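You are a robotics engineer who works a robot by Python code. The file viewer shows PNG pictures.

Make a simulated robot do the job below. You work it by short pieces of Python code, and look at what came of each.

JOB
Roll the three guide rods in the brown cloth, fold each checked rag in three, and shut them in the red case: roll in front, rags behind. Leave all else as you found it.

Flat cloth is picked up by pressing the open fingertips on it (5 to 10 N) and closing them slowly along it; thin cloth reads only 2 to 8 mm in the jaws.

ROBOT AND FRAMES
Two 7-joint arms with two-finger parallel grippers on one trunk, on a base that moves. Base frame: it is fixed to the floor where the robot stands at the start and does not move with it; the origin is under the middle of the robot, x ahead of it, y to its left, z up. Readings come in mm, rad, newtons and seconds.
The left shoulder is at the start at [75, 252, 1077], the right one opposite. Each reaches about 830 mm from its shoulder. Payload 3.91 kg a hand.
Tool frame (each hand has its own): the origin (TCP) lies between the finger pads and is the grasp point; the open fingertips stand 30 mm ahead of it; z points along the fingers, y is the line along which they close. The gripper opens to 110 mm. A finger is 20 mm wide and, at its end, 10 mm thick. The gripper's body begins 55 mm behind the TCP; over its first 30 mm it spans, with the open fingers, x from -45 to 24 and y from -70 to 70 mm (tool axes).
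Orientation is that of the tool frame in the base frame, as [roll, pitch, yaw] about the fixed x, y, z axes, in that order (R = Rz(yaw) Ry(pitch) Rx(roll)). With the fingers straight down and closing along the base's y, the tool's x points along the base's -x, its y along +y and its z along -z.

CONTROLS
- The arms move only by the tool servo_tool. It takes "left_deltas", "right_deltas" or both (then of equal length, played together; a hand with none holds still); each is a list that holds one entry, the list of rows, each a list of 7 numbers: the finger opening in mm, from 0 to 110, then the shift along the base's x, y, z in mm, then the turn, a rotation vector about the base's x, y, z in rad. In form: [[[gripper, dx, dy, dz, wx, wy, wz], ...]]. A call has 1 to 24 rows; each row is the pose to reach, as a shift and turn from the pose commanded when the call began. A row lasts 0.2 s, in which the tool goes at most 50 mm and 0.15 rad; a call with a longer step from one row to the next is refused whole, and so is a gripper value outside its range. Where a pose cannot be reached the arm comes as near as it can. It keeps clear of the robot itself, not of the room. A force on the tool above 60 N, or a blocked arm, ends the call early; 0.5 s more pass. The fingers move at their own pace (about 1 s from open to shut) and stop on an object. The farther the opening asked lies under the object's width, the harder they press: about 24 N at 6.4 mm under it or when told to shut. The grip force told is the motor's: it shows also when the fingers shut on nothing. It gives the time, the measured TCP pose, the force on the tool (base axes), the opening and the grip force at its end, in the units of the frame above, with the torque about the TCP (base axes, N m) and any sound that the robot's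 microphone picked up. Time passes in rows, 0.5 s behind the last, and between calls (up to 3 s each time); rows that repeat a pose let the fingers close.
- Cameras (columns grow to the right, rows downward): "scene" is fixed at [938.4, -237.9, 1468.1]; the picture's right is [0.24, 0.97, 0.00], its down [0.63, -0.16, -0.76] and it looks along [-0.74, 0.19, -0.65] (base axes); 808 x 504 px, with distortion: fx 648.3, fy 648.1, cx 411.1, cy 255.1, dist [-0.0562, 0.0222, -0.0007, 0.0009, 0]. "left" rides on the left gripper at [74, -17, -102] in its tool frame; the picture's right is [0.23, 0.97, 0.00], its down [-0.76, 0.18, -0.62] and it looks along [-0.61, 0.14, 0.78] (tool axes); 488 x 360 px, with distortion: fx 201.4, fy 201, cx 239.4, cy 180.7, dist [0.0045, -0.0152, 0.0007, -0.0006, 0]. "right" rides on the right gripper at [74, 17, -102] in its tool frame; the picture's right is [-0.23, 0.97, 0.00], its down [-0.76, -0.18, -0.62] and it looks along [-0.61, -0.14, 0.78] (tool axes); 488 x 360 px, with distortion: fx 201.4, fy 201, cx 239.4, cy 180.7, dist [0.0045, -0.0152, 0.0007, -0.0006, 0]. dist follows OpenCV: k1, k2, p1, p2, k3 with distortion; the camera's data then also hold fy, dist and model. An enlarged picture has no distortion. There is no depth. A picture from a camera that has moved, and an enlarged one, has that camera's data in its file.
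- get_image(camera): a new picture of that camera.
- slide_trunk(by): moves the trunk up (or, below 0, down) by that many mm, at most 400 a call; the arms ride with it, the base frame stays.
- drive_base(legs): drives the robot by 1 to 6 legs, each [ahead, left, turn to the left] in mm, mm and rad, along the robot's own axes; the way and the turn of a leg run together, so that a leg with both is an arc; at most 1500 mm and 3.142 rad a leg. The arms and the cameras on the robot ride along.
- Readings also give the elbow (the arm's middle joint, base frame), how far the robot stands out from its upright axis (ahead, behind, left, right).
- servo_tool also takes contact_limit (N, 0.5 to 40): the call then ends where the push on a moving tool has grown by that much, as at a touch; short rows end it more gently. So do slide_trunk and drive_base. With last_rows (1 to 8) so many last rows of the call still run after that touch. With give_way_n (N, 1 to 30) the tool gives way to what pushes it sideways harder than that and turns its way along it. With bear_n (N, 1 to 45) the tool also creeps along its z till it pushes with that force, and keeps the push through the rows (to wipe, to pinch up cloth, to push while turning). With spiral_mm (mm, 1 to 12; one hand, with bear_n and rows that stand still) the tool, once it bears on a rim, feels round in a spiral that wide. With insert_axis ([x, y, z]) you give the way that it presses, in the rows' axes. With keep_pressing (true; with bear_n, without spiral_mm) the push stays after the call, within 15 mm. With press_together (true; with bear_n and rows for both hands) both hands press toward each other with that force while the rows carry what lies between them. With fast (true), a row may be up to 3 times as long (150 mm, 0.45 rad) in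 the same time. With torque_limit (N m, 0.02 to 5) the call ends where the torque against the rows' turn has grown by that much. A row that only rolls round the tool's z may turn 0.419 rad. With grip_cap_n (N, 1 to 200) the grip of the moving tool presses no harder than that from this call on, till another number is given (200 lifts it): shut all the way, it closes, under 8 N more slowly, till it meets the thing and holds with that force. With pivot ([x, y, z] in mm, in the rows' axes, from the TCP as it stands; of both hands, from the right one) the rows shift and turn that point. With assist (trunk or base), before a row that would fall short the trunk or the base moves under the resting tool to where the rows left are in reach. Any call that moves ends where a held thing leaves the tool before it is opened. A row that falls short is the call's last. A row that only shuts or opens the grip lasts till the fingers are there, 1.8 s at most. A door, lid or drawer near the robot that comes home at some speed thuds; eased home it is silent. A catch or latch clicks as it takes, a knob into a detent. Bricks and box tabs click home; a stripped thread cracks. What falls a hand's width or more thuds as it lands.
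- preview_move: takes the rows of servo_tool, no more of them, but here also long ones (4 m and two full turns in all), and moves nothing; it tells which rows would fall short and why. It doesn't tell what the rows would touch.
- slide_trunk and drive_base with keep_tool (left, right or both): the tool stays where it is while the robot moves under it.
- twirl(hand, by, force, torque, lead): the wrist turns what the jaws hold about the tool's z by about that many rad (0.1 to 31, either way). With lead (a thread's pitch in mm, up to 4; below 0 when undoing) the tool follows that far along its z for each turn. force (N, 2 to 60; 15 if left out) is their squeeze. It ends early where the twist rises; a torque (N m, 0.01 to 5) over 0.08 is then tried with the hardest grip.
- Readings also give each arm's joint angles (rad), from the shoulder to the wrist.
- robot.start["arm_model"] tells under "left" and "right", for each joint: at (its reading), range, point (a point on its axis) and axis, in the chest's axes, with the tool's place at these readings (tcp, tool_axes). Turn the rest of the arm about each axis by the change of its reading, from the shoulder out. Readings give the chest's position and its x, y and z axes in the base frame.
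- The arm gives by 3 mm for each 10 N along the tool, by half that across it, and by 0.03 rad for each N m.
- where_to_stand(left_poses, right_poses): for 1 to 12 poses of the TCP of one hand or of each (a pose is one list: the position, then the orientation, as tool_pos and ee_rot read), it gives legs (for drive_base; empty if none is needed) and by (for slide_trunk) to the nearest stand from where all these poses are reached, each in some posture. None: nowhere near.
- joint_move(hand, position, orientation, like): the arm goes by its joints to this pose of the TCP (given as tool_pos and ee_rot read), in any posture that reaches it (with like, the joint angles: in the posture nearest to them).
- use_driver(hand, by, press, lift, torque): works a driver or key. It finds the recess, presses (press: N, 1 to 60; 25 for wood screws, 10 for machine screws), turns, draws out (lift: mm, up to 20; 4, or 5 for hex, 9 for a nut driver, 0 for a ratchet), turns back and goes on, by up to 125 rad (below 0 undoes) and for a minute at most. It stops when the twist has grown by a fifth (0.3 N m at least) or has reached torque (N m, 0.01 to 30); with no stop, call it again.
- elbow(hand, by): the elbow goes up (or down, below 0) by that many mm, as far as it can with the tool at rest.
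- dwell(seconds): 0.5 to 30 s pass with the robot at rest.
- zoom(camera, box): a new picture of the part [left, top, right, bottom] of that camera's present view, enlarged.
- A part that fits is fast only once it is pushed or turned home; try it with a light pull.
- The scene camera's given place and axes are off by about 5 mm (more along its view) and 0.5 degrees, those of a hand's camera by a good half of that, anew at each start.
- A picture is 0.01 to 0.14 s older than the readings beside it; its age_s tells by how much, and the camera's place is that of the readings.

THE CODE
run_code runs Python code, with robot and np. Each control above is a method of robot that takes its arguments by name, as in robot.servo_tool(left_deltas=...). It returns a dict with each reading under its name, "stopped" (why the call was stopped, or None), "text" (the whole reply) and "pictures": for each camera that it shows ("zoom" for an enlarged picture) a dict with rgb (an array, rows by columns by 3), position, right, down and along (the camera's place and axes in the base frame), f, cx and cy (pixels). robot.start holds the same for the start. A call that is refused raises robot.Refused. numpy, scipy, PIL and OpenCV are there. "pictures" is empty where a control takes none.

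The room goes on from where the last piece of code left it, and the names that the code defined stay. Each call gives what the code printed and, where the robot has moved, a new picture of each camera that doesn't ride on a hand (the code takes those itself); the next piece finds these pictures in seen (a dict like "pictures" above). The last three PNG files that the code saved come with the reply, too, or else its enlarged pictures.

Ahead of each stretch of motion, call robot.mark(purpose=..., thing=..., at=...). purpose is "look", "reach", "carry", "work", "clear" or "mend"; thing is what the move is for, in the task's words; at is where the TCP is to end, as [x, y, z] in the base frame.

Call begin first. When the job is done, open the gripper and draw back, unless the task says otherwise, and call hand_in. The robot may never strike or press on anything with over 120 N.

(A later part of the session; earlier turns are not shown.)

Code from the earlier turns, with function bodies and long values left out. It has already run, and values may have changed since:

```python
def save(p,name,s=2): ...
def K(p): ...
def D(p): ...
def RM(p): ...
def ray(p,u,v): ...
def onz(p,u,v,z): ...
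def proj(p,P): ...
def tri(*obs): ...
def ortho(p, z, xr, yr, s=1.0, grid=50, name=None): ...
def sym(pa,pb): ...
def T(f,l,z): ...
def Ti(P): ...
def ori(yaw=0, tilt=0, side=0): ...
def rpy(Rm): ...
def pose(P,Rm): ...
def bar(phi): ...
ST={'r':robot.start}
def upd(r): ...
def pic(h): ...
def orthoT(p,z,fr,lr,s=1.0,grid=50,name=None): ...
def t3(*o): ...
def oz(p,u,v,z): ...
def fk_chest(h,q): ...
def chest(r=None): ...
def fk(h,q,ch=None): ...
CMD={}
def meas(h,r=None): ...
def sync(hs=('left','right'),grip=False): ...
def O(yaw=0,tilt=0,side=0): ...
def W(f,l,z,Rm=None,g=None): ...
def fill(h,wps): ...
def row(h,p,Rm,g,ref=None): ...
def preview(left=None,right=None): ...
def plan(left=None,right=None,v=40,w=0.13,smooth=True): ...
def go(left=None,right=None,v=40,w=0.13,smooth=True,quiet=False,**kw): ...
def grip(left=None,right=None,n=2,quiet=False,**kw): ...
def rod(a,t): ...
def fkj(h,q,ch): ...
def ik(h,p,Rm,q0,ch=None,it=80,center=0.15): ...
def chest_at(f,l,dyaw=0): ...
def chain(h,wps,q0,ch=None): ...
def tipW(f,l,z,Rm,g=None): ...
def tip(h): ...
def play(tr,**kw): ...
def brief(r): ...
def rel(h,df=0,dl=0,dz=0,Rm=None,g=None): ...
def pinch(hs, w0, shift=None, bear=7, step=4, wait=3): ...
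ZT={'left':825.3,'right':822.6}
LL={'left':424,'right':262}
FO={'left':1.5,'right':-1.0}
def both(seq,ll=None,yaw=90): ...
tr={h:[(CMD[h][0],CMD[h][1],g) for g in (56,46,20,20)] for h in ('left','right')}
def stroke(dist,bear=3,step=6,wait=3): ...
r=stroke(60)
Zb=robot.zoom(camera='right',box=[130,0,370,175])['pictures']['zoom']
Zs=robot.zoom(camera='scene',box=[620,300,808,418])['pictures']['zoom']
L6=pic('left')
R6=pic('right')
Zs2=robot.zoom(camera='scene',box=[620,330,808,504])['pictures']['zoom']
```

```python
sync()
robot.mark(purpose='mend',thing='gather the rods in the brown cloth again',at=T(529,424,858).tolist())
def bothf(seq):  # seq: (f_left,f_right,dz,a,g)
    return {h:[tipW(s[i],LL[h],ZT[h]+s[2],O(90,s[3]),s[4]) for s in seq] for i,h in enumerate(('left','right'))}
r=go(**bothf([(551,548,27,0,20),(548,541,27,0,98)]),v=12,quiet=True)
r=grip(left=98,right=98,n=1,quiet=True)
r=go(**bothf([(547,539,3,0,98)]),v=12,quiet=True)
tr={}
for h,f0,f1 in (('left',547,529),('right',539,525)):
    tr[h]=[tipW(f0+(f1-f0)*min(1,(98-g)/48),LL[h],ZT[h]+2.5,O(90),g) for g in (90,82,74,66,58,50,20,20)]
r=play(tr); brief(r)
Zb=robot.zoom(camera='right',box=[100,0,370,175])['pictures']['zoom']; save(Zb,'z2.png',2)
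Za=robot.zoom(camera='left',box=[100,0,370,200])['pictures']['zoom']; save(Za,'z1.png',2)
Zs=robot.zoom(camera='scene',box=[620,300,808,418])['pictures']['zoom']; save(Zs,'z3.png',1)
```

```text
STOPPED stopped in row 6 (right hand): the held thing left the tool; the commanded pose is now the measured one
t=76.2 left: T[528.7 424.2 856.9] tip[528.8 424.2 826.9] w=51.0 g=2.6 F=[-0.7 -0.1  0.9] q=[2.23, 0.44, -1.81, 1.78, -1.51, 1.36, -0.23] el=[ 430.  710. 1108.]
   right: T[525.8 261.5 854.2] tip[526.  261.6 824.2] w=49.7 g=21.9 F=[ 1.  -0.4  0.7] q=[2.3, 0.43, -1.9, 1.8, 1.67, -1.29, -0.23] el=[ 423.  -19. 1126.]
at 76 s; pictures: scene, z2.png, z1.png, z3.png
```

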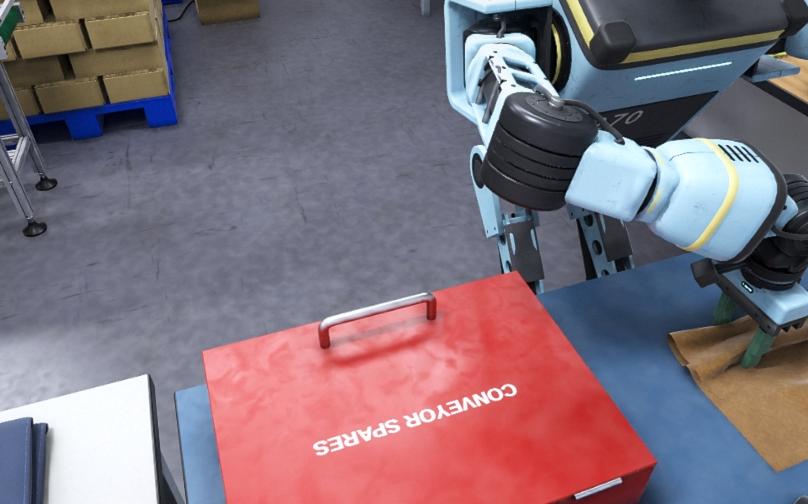

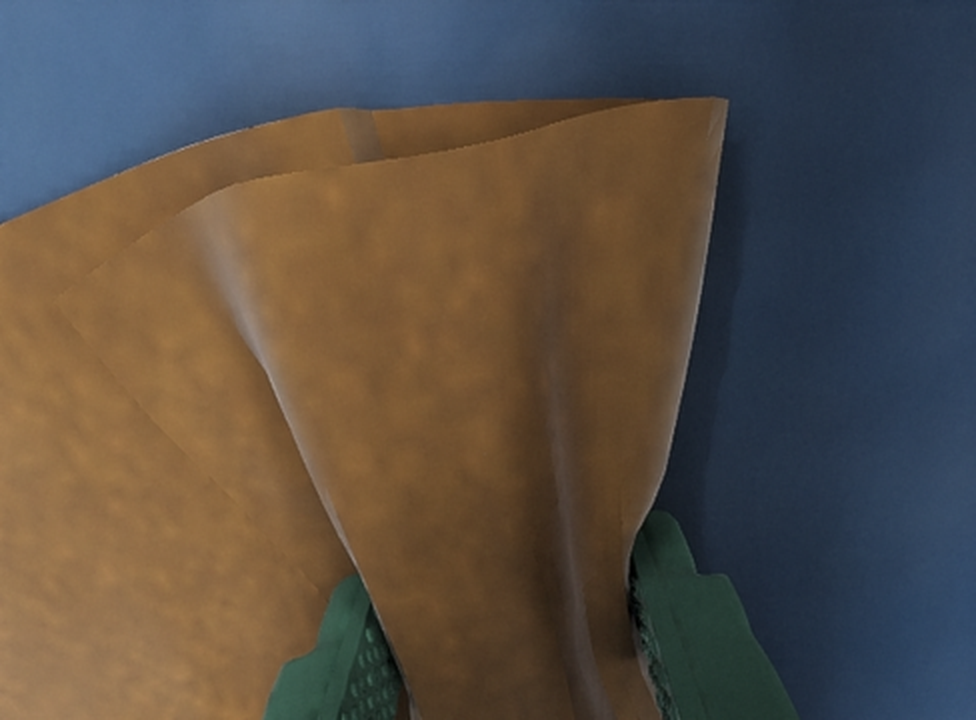

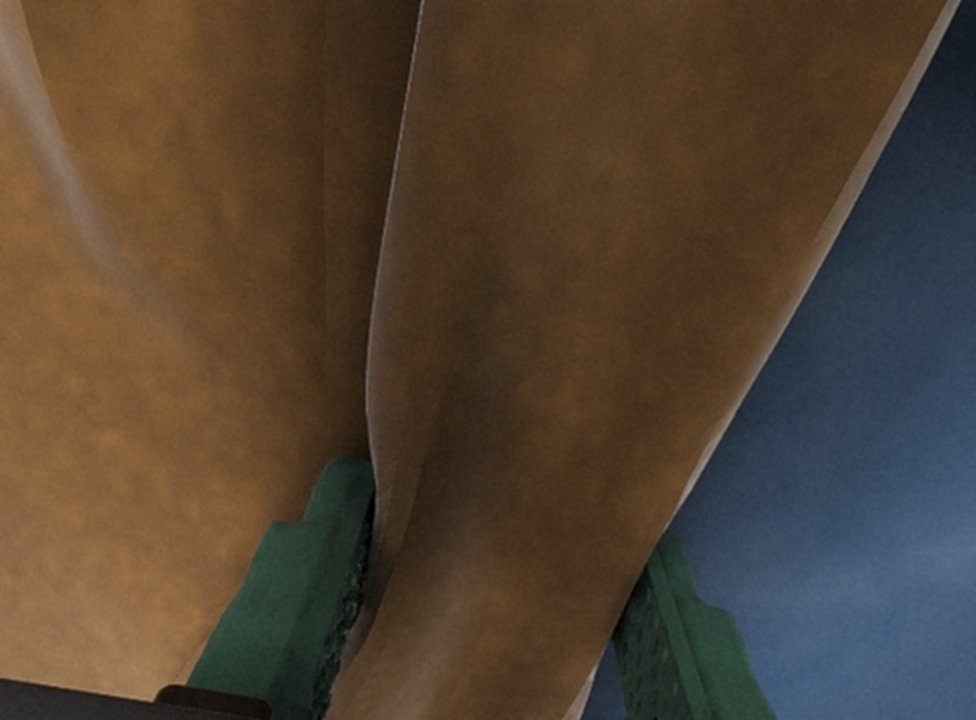

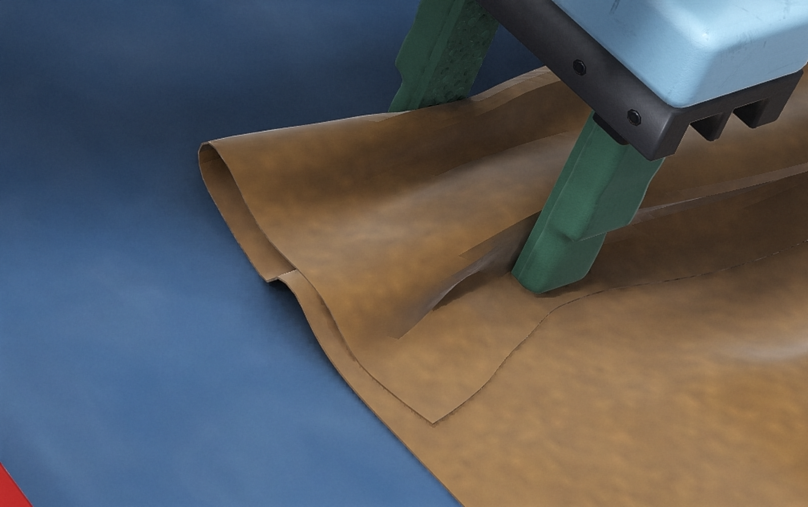

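```python
r=grip(left=20,right=20,n=1)
for n,(u,v) in dict(corner=(435,422),atfinger=(560,305),mid=(700,272),left=(800,243),fold=(202,150)).items(): print(n,oz(Zs,u,v,825))
L6=pic('left'); R6=pic('right')
orthoT(R6,824,(460,740),(150,380),3,name='o1.png');orthoT(L6,826,(460,740),(320,570),3,name='o2.png');
```

```text
t=76.7 left: T[528.4 424.2 857. ] tip[528.5 424.2 827. ] w=49.7 g=23.8 F=[-1.5  0.5  0.5] q=[2.23, 0.43, -1.81, 1.78, -1.51, 1.36, -0.24] el=[ 430.  710. 1108.]
   right: T[525.9 261.6 854.3] tip[526.1 261.7 824.3] w=49.4 g=22.3 F=[ 0.9 -0.6  0.8] q=[2.3, 0.43, -1.9, 1.8, 1.67, -1.29, -0.23] el=[ 423.  -19. 1126.]
corner [588.  189.3 825. ]
atfinger [565.9 254.8 825. ]
mid [570.4 304.5 825. ]
left [571.9 342.5 825. ]
fold [475.8 192.5 825. ]
at 77 s; pictures: scene, o1.png, o2.png
```

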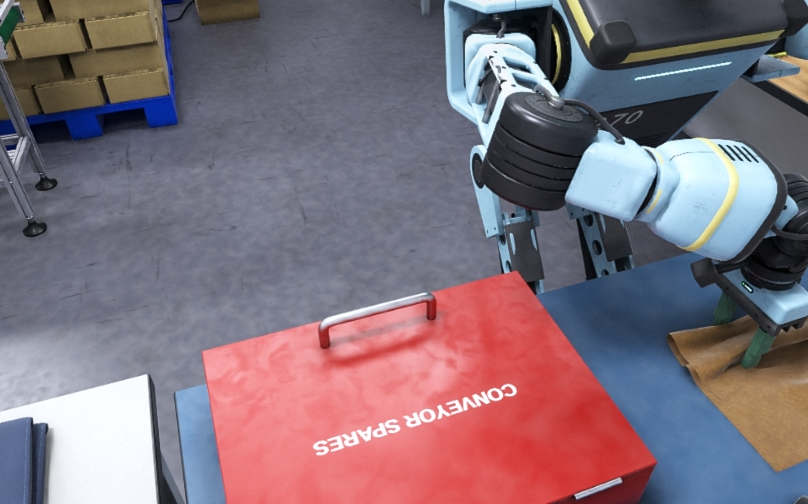

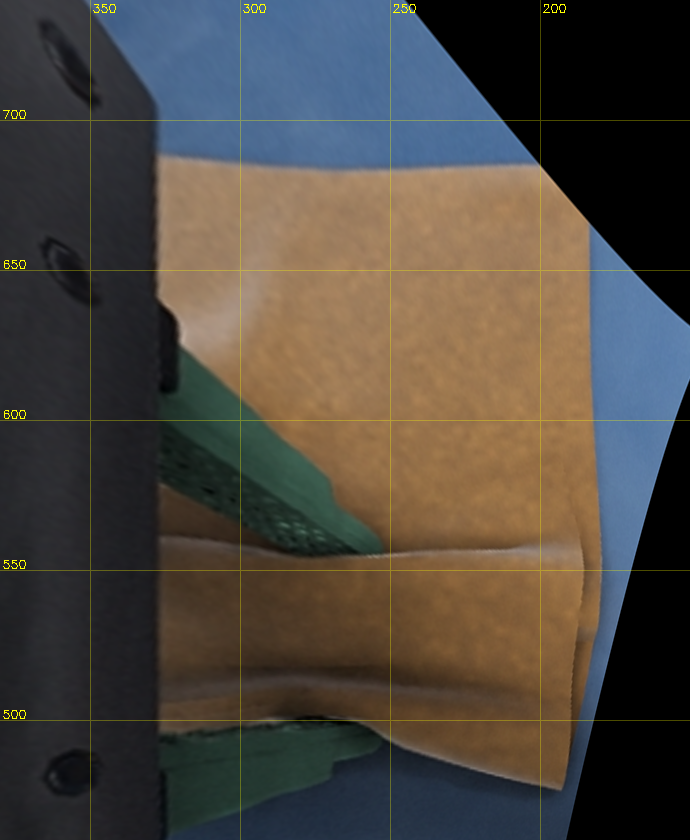

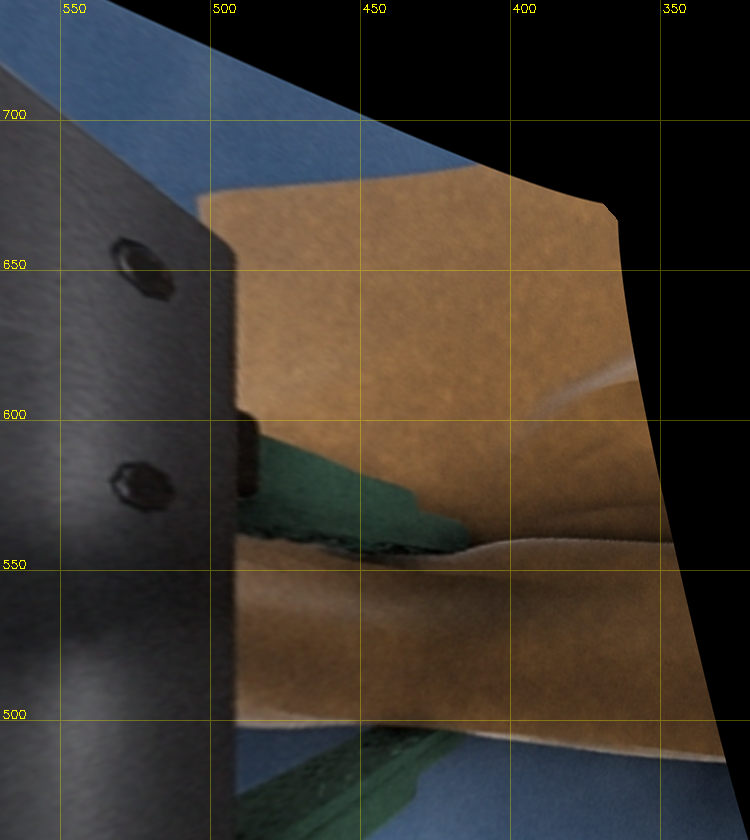

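```python
sync()
robot.mark(purpose='mend',thing='straighten the brown cloth under the rods',at=T(482,424,858).tolist())
r=go(**bothf([(526,523,14,0,20),(488,485.5,14,0,20),(482,479.5,2.5,0,20)]),v=8)
Zs0=robot.zoom(camera='scene',box=[620,270,808,388])['pictures']['zoom']; save(Zs0,'z1.png',1)
r=grip(left=66,right=66,n=1,quiet=True)
r=go(**bothf([(486,483.5,2.5,0,66)]),v=8,quiet=True)
Zb=robot.zoom(camera='right',box=[100,0,370,175])['pictures']['zoom']; save(Zb,'z2.png',2)
Zs=robot.zoom(camera='scene',box=[620,270,808,388])['pictures']['zoom']; save(Zs,'z3.png',1)
```

```text
STOPPED stopped in row 6 (left hand): the force on the tool passed its limit at 94 N (the readings are from after the 
t=78.8 left: T[512.1 422.7 874.9] tip[512.5 422.6 844.9] w=19.4 g=0.5 F=[-0.3 -0.4  0.1] q=[2.26, 0.45, -1.79, 1.86, -1.5, 1.38, -0.17] el=[ 427.  716. 1118.]
   right: T[508.5 262.4 869.2] tip[508.7 262.6 839.2] w=19.4 g=2.4 F=[ 0.5 -0.4 -0.4] q=[2.32, 0.45, -1.87, 1.87, 1.68, -1.31, -0.19] el=[ 420.  -25. 1133.]
at 82 s; hardest force stop 94 N; pictures: scene, z1.png, z2.png, z3.png
```

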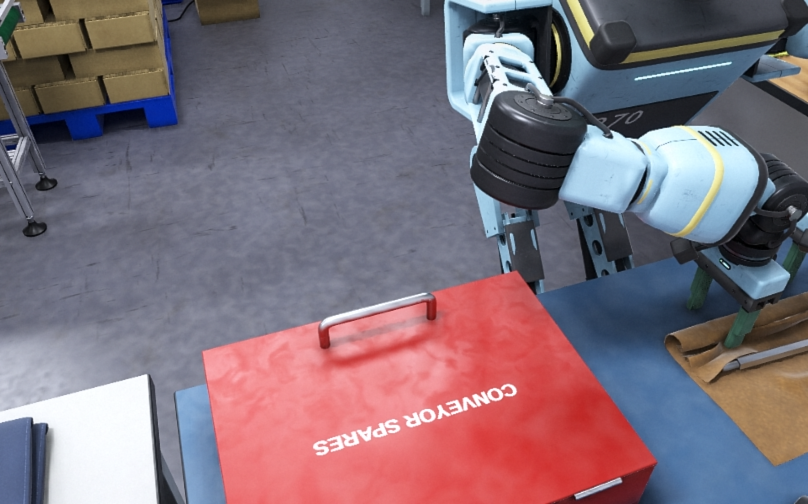

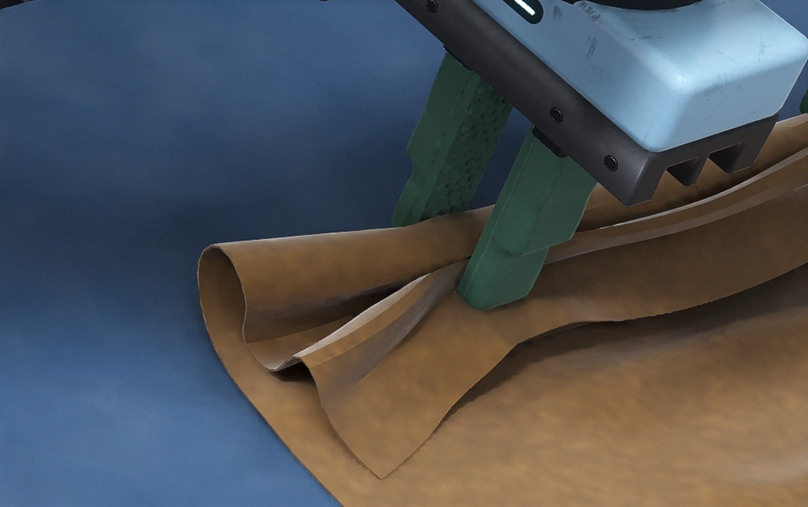

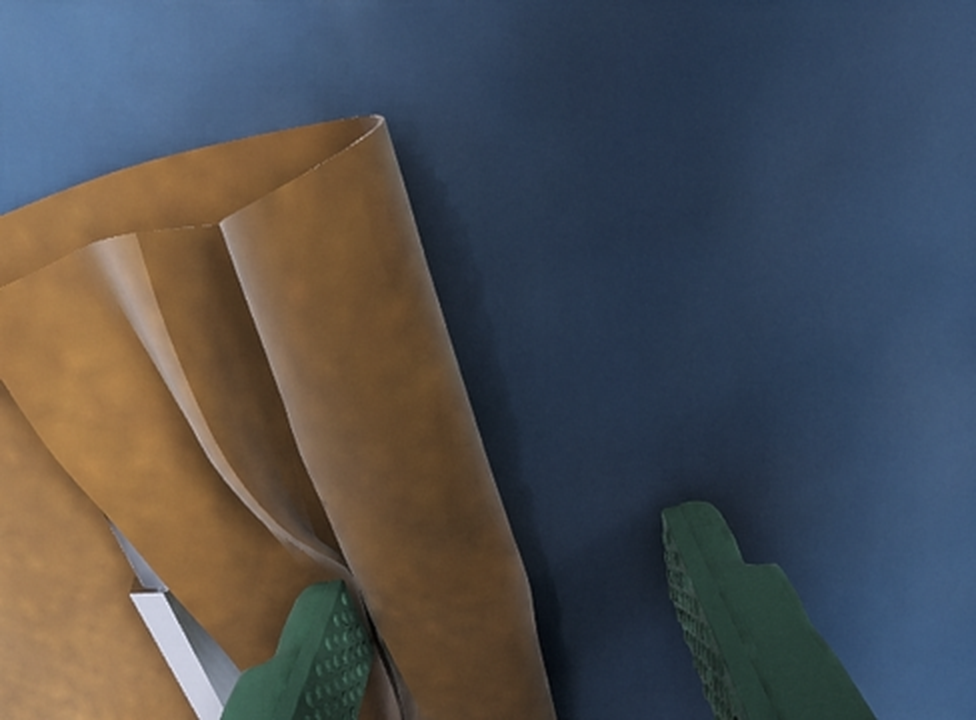

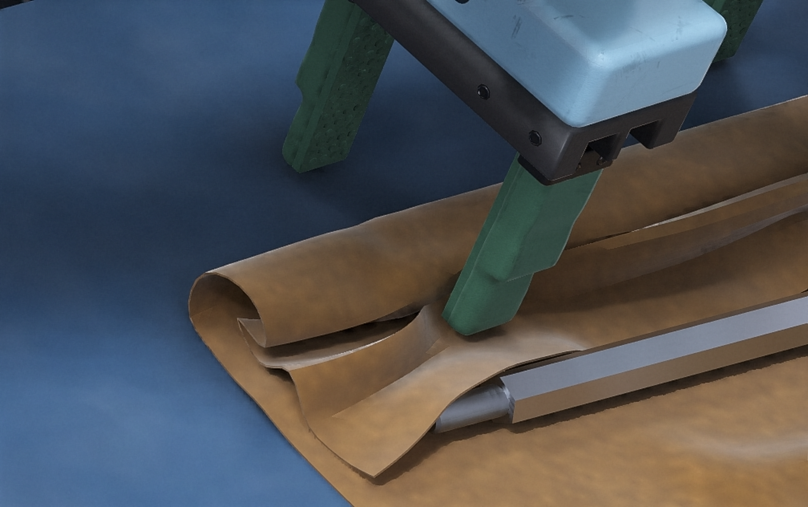

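```python
brief(ST['r']); print(ST['r']['text'].split('\n')[-3:])
class Stop(Exception): pass
_play2=play
def play(tr,**kw):
    r=_play2(tr,**kw)
    if r['stopped'] and not ('contact_limit' in kw and 'as much as was asked' in r['stopped']):
        brief(r); raise Stop(r['stopped'])
    if 'leant' in r['text']:
        brief(r); raise Stop('leant')
    return r
L6=pic('left'); R6=pic('right'); save(L6,'l.png')
orthoT(R6,830,(420,700),(150,380),3,name='o1.png');orthoT(L6,832,(420,700),(320,570),3,name='o2.png');
```

```text
t=81.5 left: T[486.2 424.6 857.8] tip[486.4 424.6 827.8] w=65.9 g=0.7 F=[ 1.2 -0.5  1. ] q=[2.24, 0.47, -1.81, 1.95, -1.54, 1.36, -0.09] el=[ 426.  721. 1110.]
   right: T[484.  262.8 856.8] tip[484.2 262.8 826.8] w=65.9 g=1.1 F=[1.6 0.  2.3] q=[2.3, 0.46, -1.88, 1.96, 1.64, -1.3, -0.11] el=[ 419.  -28. 1128.]
['chest position: [61.3, 355.5, 1089.8]', 'chest axes: [[0.8516, 0.082, -0.5177], [-0.0959, 0.9954, 0.0], [0.5153, 0.0497, 0.8556]]', 'stops so far: 2, the hardest at 94 N']
at 82 s; pictures: l.png, o1.png, o2.png
```

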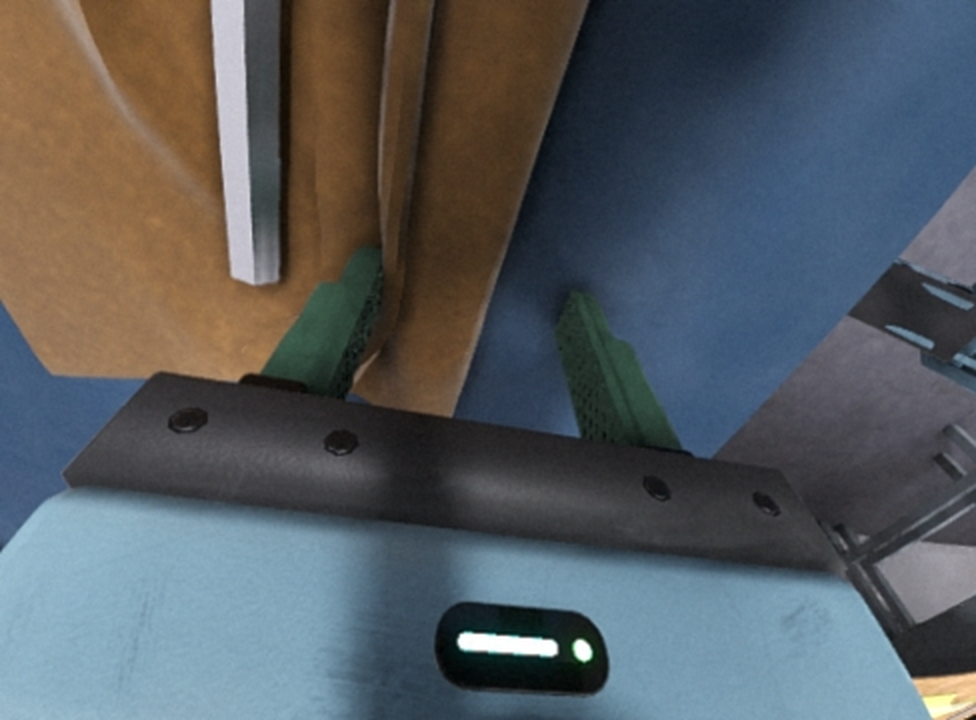

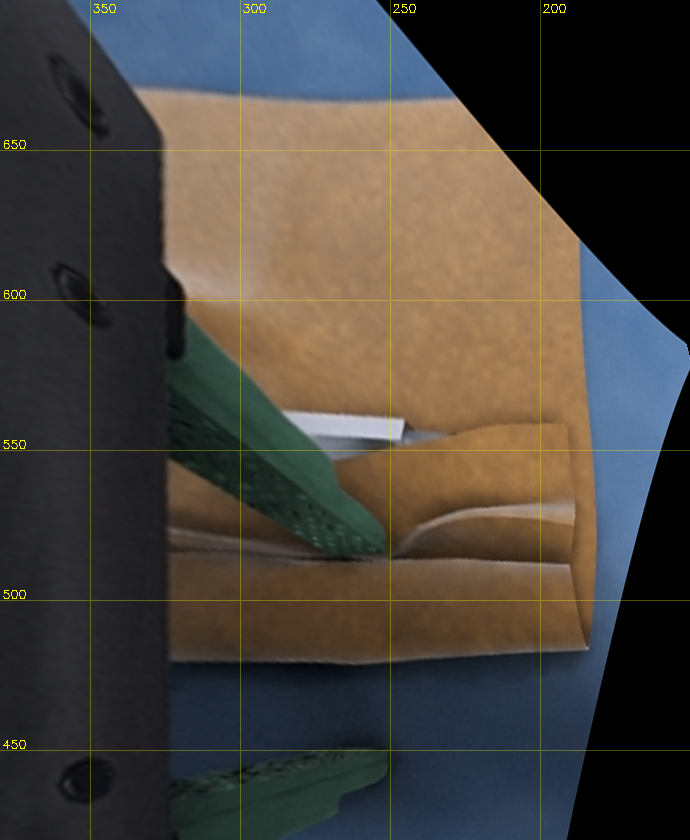

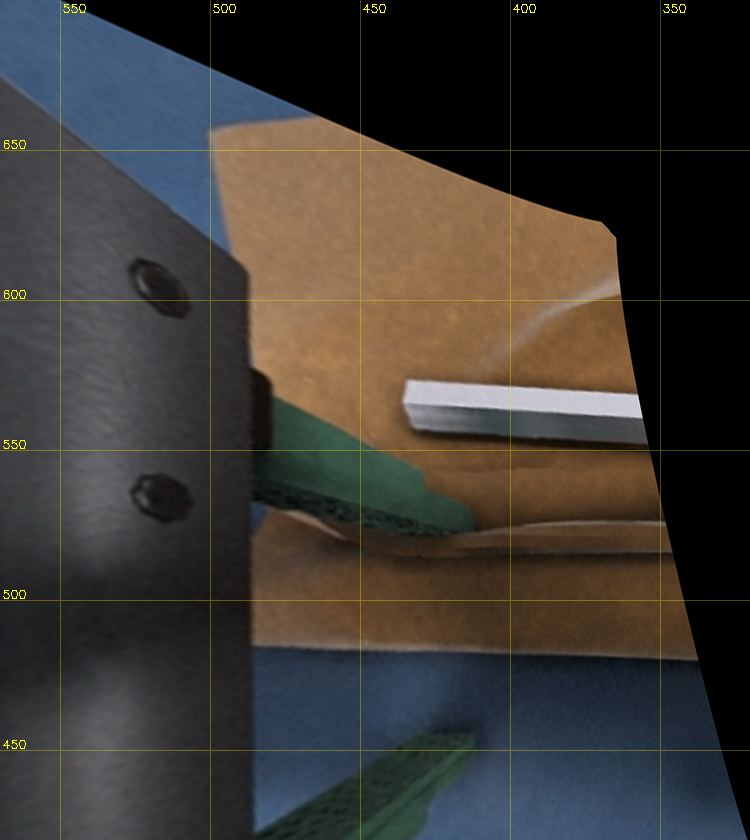

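```python
sync()
robot.mark(purpose='mend',thing='flap of the brown cloth',at=T(535,424,884).tolist())
r=go(**bothf([(488,486,26,0,66),(522,519,34,-22,32)]),v=15)
L6=pic('left'); R6=pic('right')
Zb=robot.zoom(camera='right',box=[130,0,370,175])['pictures']['zoom']; save(Zb,'z2.png',2)
Za=robot.zoom(camera='left',box=[110,0,370,200])['pictures']['zoom']; save(Za,'z1.png',2)
Zs=robot.zoom(camera='scene',box=[620,290,808,408])['pictures']['zoom']; save(Zs,'z3.png',1)
```

```text
t=83.2 left: T[532.7 423.2 887.2] tip[521.3 423.1 859.5] w=32.1 g=0.0 F=[-0.2  0.   0.1] q=[2.17, 0.35, -1.71, 1.45, -1.15, 1.64, -0.48] el=[ 439.  682. 1095.]
   right: T[529.5 261.9 882.7] tip[518. 262. 855.] w=32.1 g=0.1 F=[-0.1 -0.1 -0.2] q=[2.22, 0.35, -1.8, 1.46, 2.04, -1.59, -0.52] el=[ 434.    7. 1108.]
at 83 s; pictures: scene, z2.png, z1.png, z3.png
```

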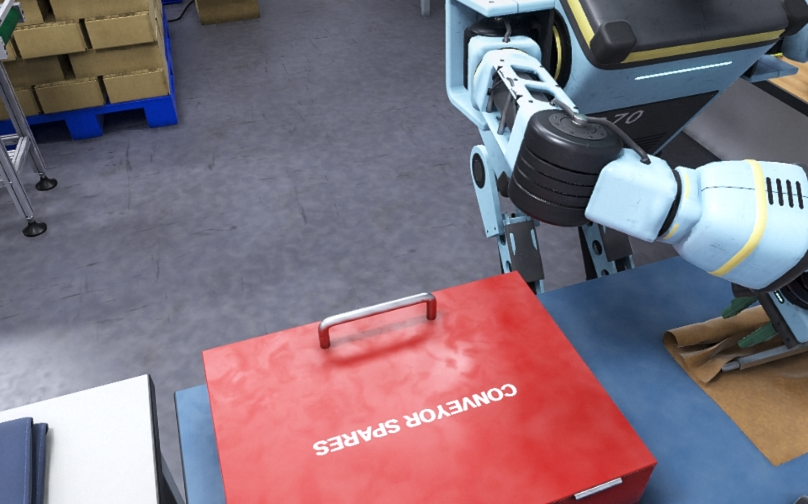

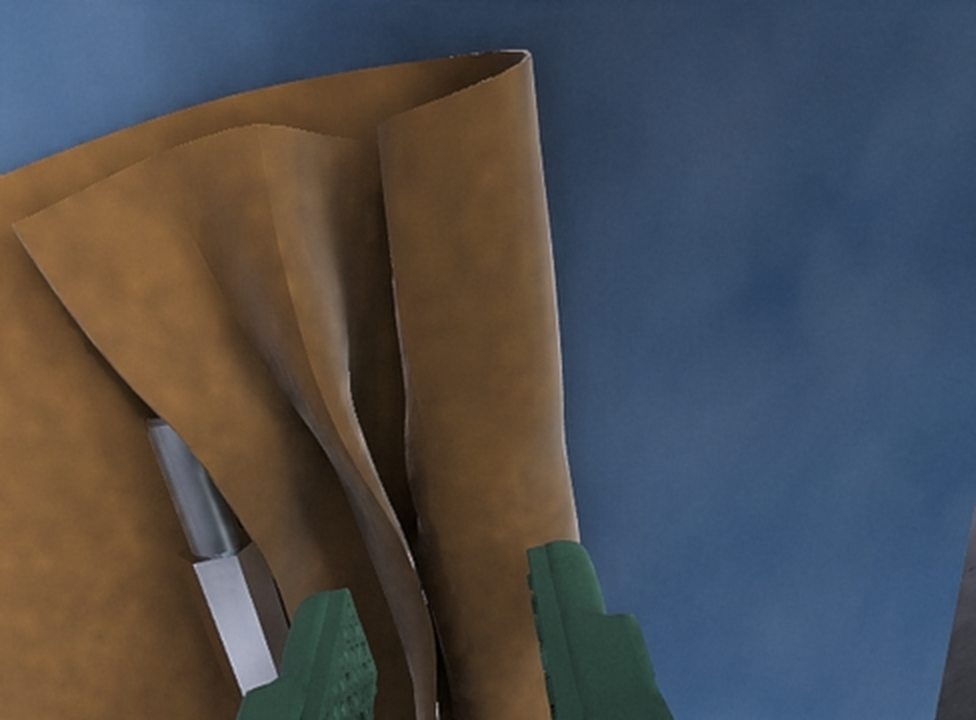

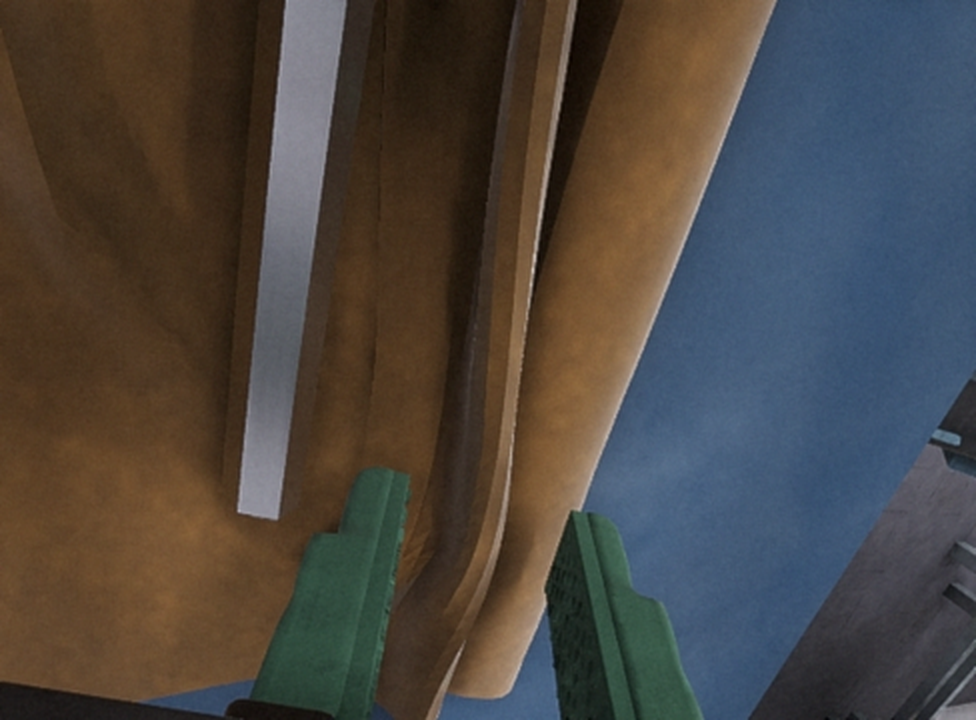

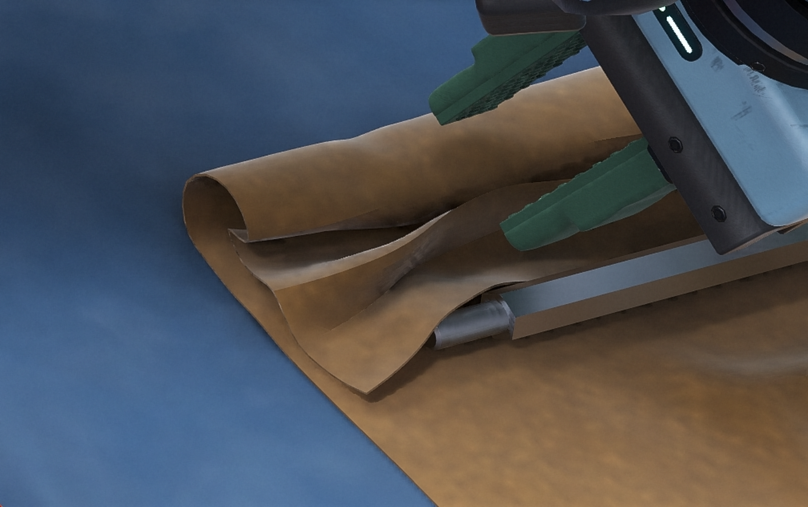

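```python
sync()
r=go(**bothf([(526,522,11,-22,26)]),v=6,contact_limit=4)
tr={h:[(CMD[h][0]+T(0.1*(26-g),0,-0.06*(26-g)),CMD[h][1],g) for g in (20,14,0,0)] for h in ('left','right')}
r=play(tr); brief(r)
Zb=robot.zoom(camera='right',box=[130,0,370,175])['pictures']['zoom']; save(Zb,'z2.png',2)
Za=robot.zoom(camera='left',box=[110,0,370,200])['pictures']['zoom']; save(Za,'z1.png',2)
```

```text
t=84.6 left: T[537.6 424.1 863.9] tip[526.3 423.9 836.1] w=25.9 g=0.1 F=[0.1 0.1 0.4] q=[2.14, 0.34, -1.73, 1.43, -1.18, 1.61, -0.5] el=[ 440.  680. 1083.]
   right: T[533.3 262.3 861.4] tip[522.  262.2 833.6] w=25.9 g=0.0 F=[0.  0.  0.4] q=[2.2, 0.33, -1.83, 1.44, 2.02, -1.55, -0.53] el=[ 435.   11. 1100.]
t=86.5 left: T[539.7 424.1 862.6] tip[528.5 424.1 834.7] w=5.7 g=24.0 F=[-0.3 -0.4  0. ] q=[2.15, 0.33, -1.74, 1.42, -1.18, 1.6, -0.51] el=[ 441.  677. 1085.]
   right: T[536.2 261.3 859.9] tip[525.1 261.2 832. ] w=1.9 g=24.1 F=[ 0.   0.1 -0.2] q=[2.2, 0.33, -1.83, 1.44, 2.01, -1.54, -0.53] el=[ 435.   11. 1099.]
at 87 s; pictures: scene, z2.png, z1.png
```

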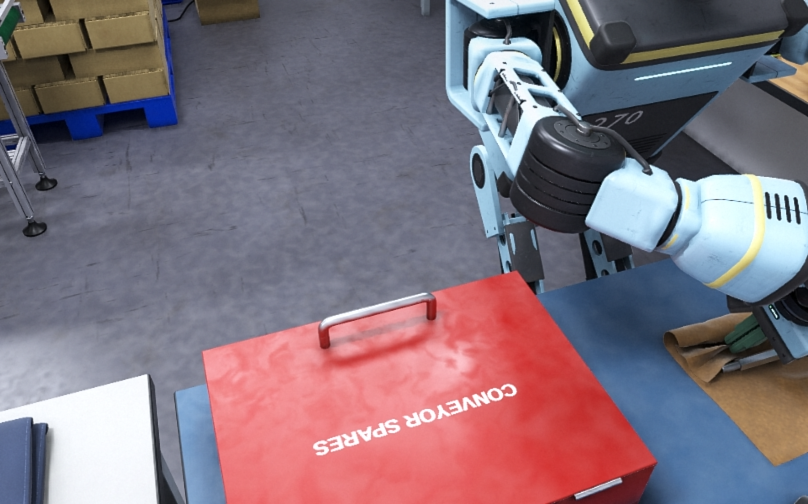

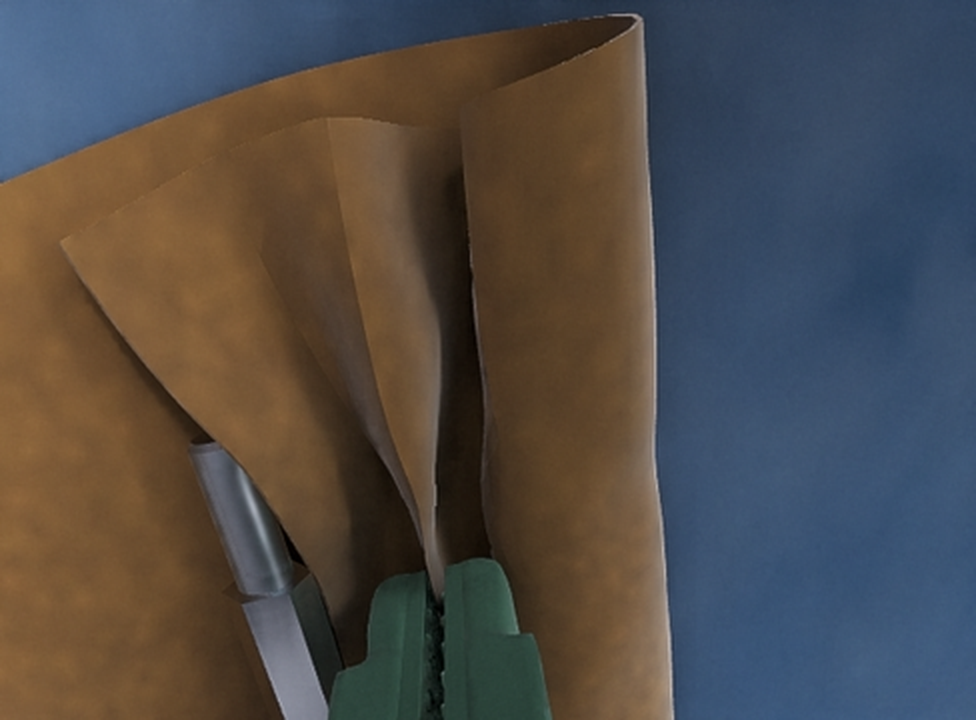

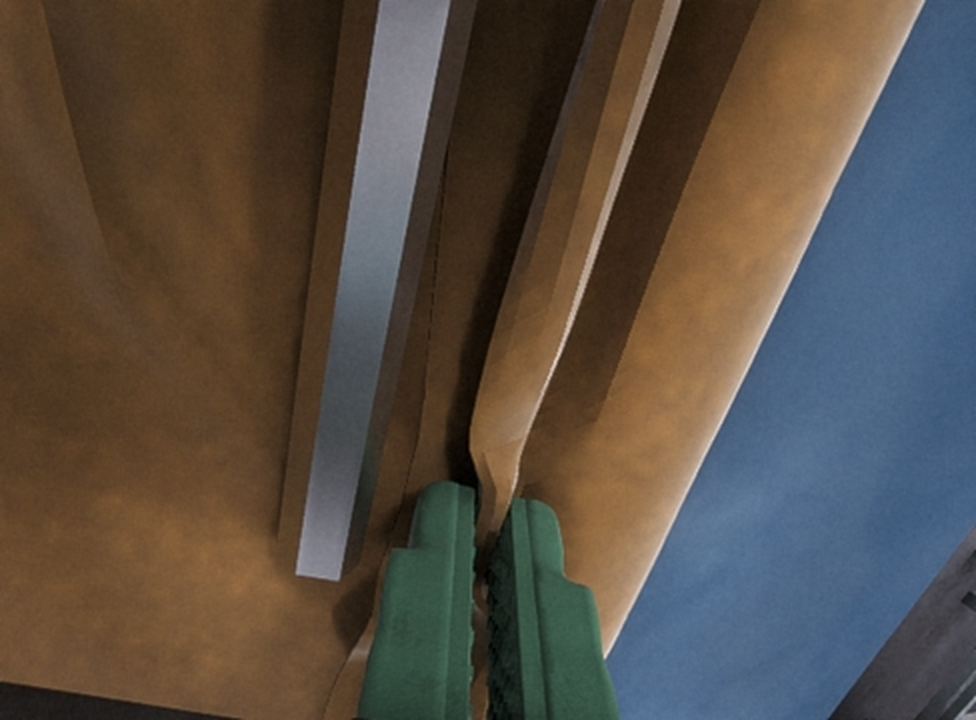

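```python
robot.mark(purpose='mend',thing='open the flap of the brown cloth',at=T(505,424,935).tolist())
r=go(**bothf([(520,517,35,-15,0),(500,497,80,0,0)]),v=14)
L6=pic('left'); R6=pic('right'); save(L6,'l.png'); save(R6,'r.png')
Zs=robot.zoom(camera='scene',box=[620,250,808,398])['pictures']['zoom']; save(Zs,'z3.png',1)
```

```text
t=88.2 left: T[500.2 424.1 935.4] tip[500.1 424.2 905.4] w=5.7 g=23.7 F=[-0.2  0.  -0.1] q=[2.36, 0.47, -1.72, 1.89, -1.37, 1.47, -0.17] el=[ 420.  721. 1152.]
   right: T[497.5 261.1 932.3] tip[497.5 261.  902.3] w=1.9 g=24.2 F=[ 0.3  0.1 -0.5] q=[2.43, 0.47, -1.81, 1.9, 1.81, -1.4, -0.19] el=[ 409.  -30. 1169.]
at 90 s; pictures: scene, l.png, r.png, z3.png
```

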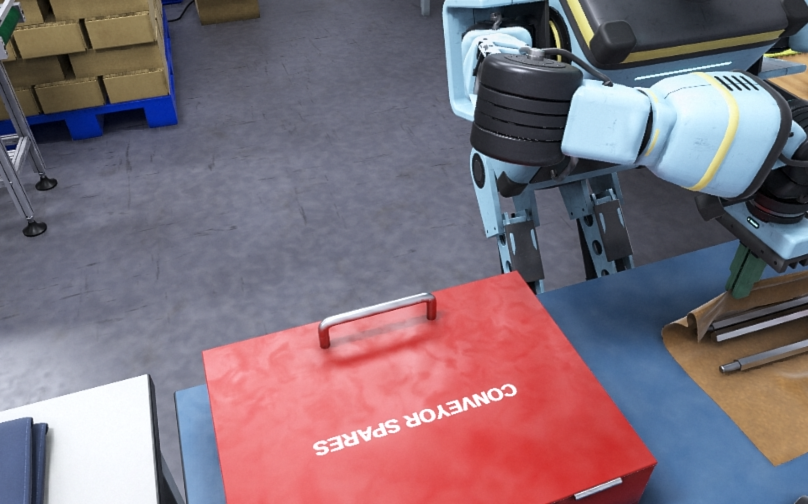

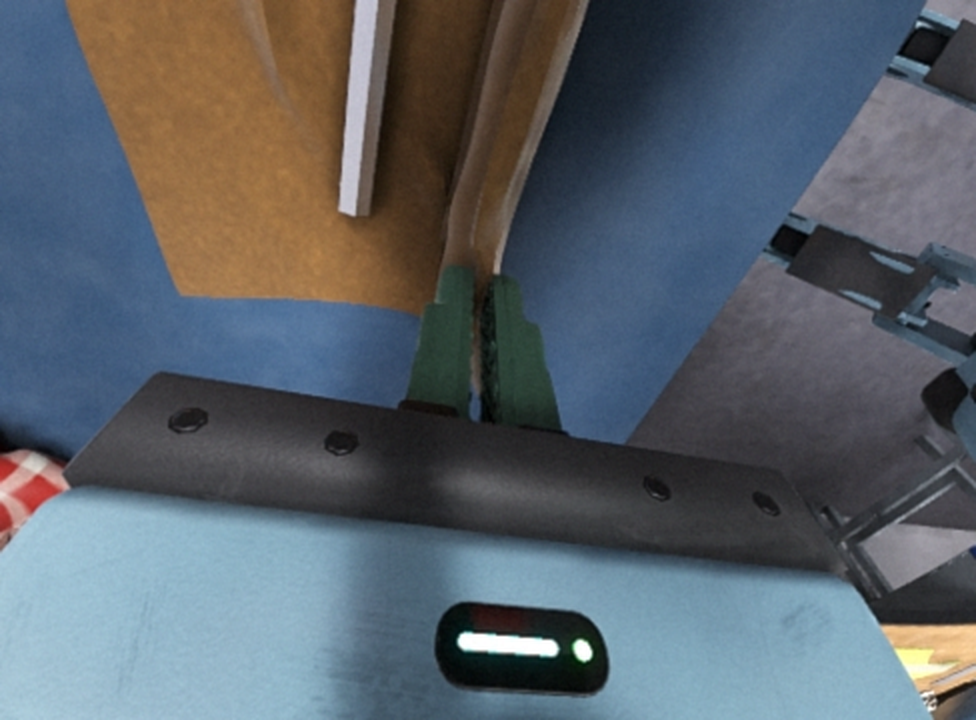

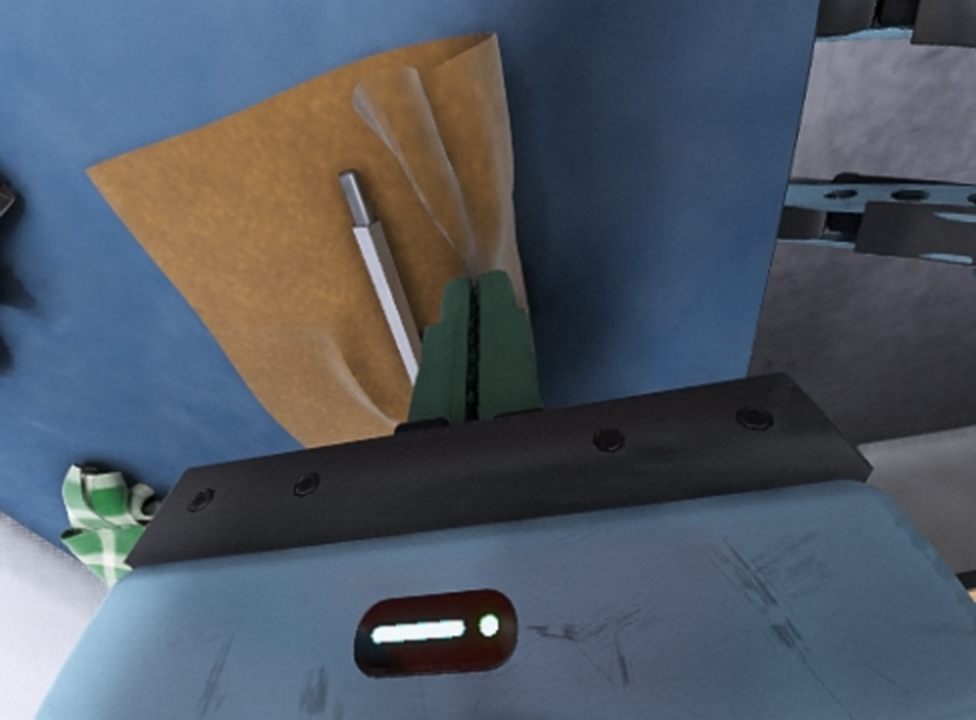

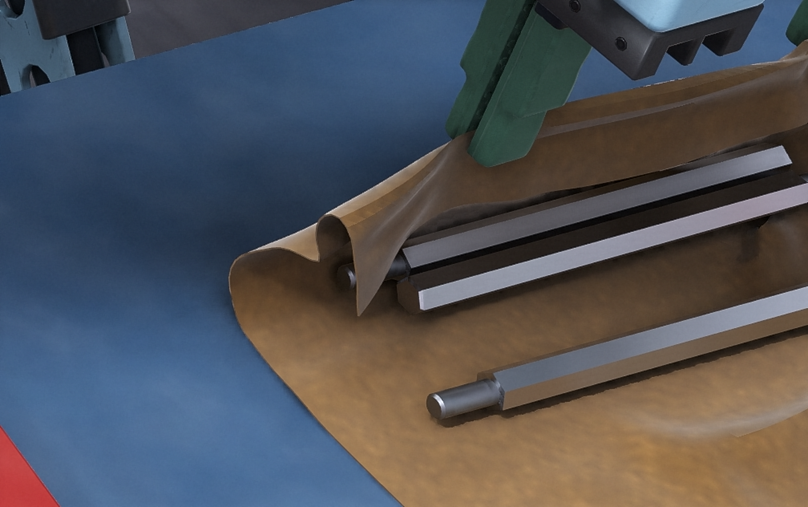

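```python
robot.mark(purpose='mend',thing='bring the three guide rods together on the cloth',at=T(645,424,965).tolist())
r=go(**bothf([(545,542,88,0,0),(600,597,98,0,0),(640,637,108,0,0)]),v=12)
L6=pic('left'); R6=pic('right'); save(R6,'r.png')
Zs=robot.zoom(camera='scene',box=[620,300,808,504])['pictures']['zoom']; save(Zs,'z3.png',1)
```

```text
t=92.4 left: T[640.  424.4 963.2] tip[640.  424.4 933.2] w=5.7 g=23.9 F=[0.3 0.2 0.4] q=[2.32, 0.28, -1.69, 1.24, -1.36, 1.58, -0.61] el=[ 439.  658. 1144.]
   right: T[636.7 261.2 960.4] tip[636.9 261.3 930.4] w=1.9 g=24.0 F=[-0.1  0.2 -0.3] q=[2.37, 0.28, -1.78, 1.26, 1.85, -1.51, -0.62] el=[ 431.   30. 1159.]
at 93 s; pictures: scene, r.png, z3.png
```

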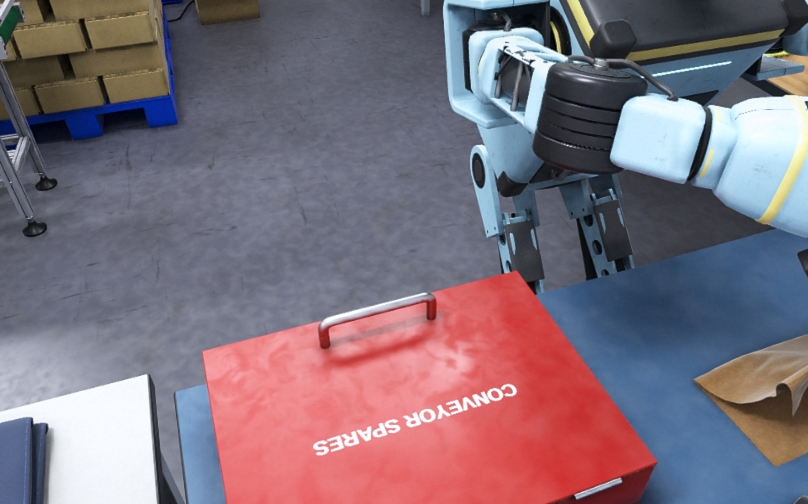

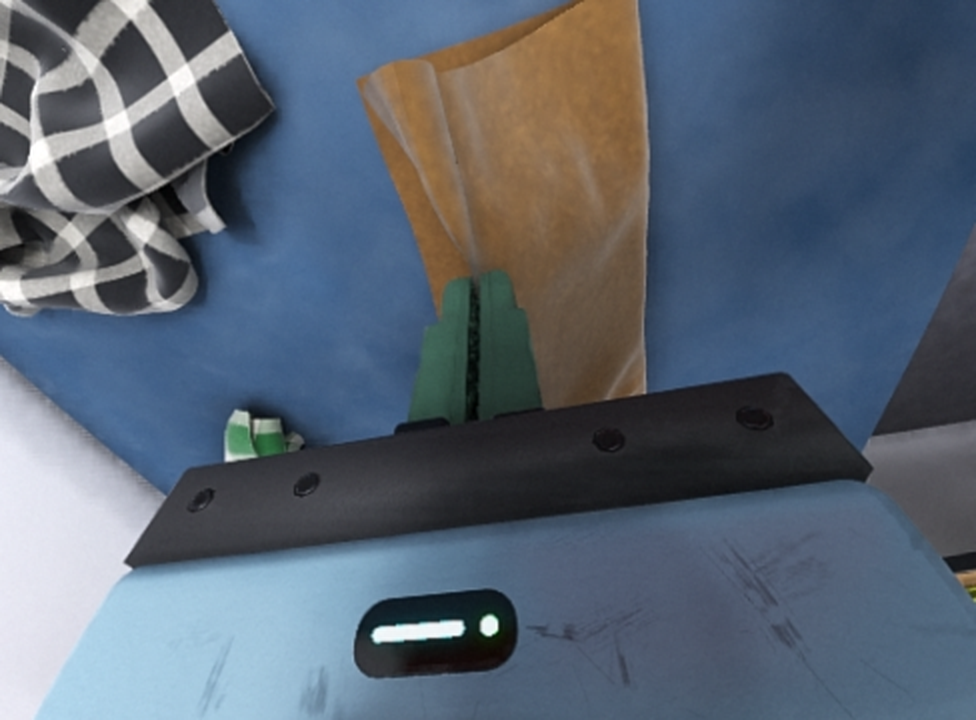

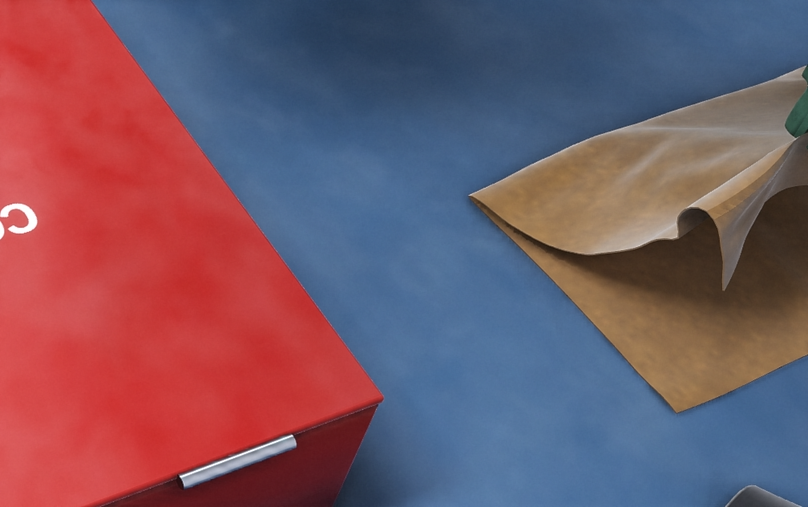

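```python
print('fold R',[oz(R6,u/2,v/2,829) for u,v in ((640,50),(648,200),(645,380))])
print('far corner',oz(R6,358/2,80/2,822),oz(Zs,678,412,824))
orthoT(L6,832,(460,740),(320,570),3,name='o2.png');
```

```text
fold R [array([548.3, 208.2, 829. ]), array([543.7, 278.7, 829. ]), array([543.1, 417.6, 829. ])]
far corner [681.3 189.  822. ] [684.5 184.2 824. ]
at 93 s; pictures: o2.png
```

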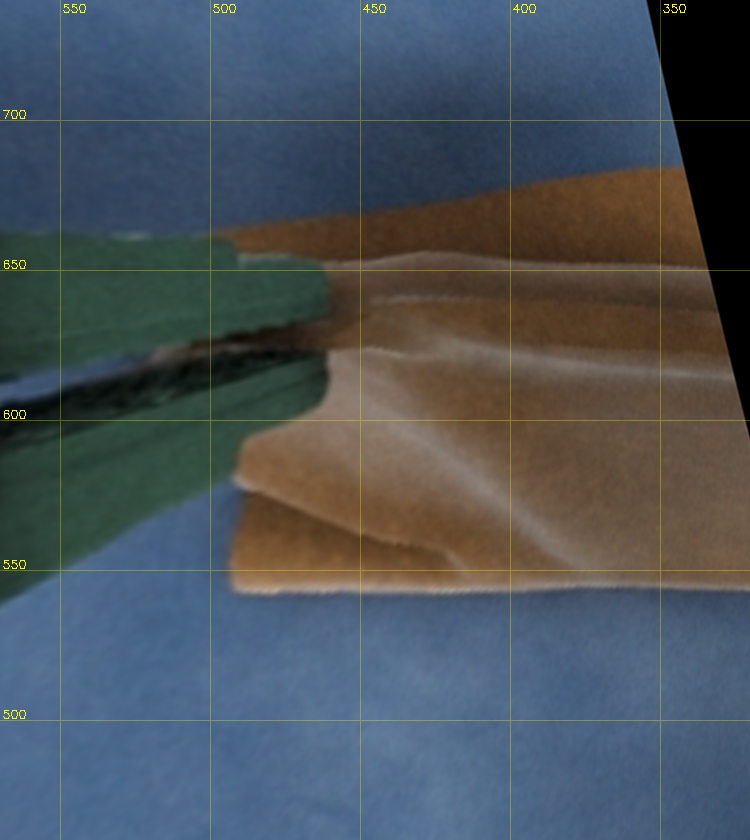

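```python
robot.mark(purpose='mend',thing='lay the brown cloth flat again',at=T(398,424,862).tolist())
seq=bothf([(560,557,125,0,0),(480,477,100,3,0),(430,427,50,8,0),(404,401,8,10,0)])
preview(**seq)
r=go(**seq,v=28)
L6=pic('left'); R6=pic('right'); save(R6,'r.png'); save(L6,'l.png')
Zs=robot.zoom(camera='scene',box=[600,220,808,420])['pictures']['zoom']; save(Zs,'z3.png',1)
```

```text
every row is in reach
t=96.3 left: T[399.2 424.1 862.9] tip[404.5 424.1 833.4] w=1.9 g=24.1 F=[ 0.3 -0.4  1.2] q=[2.31, 0.45, -1.86, 2.34, -1.76, 1.36, 0.35] el=[ 425.  716. 1131.]
   right: T[396.1 261.7 860.2] tip[401.4 261.8 830.7] w=1.9 g=23.9 F=[ 1.3  0.4 -0.3] q=[2.38, 0.44, -1.94, 2.36, 1.39, -1.28, 0.35] el=[ 417.  -24. 1152.]
at 96 s; pictures: scene, r.png, l.png, z3.png
```

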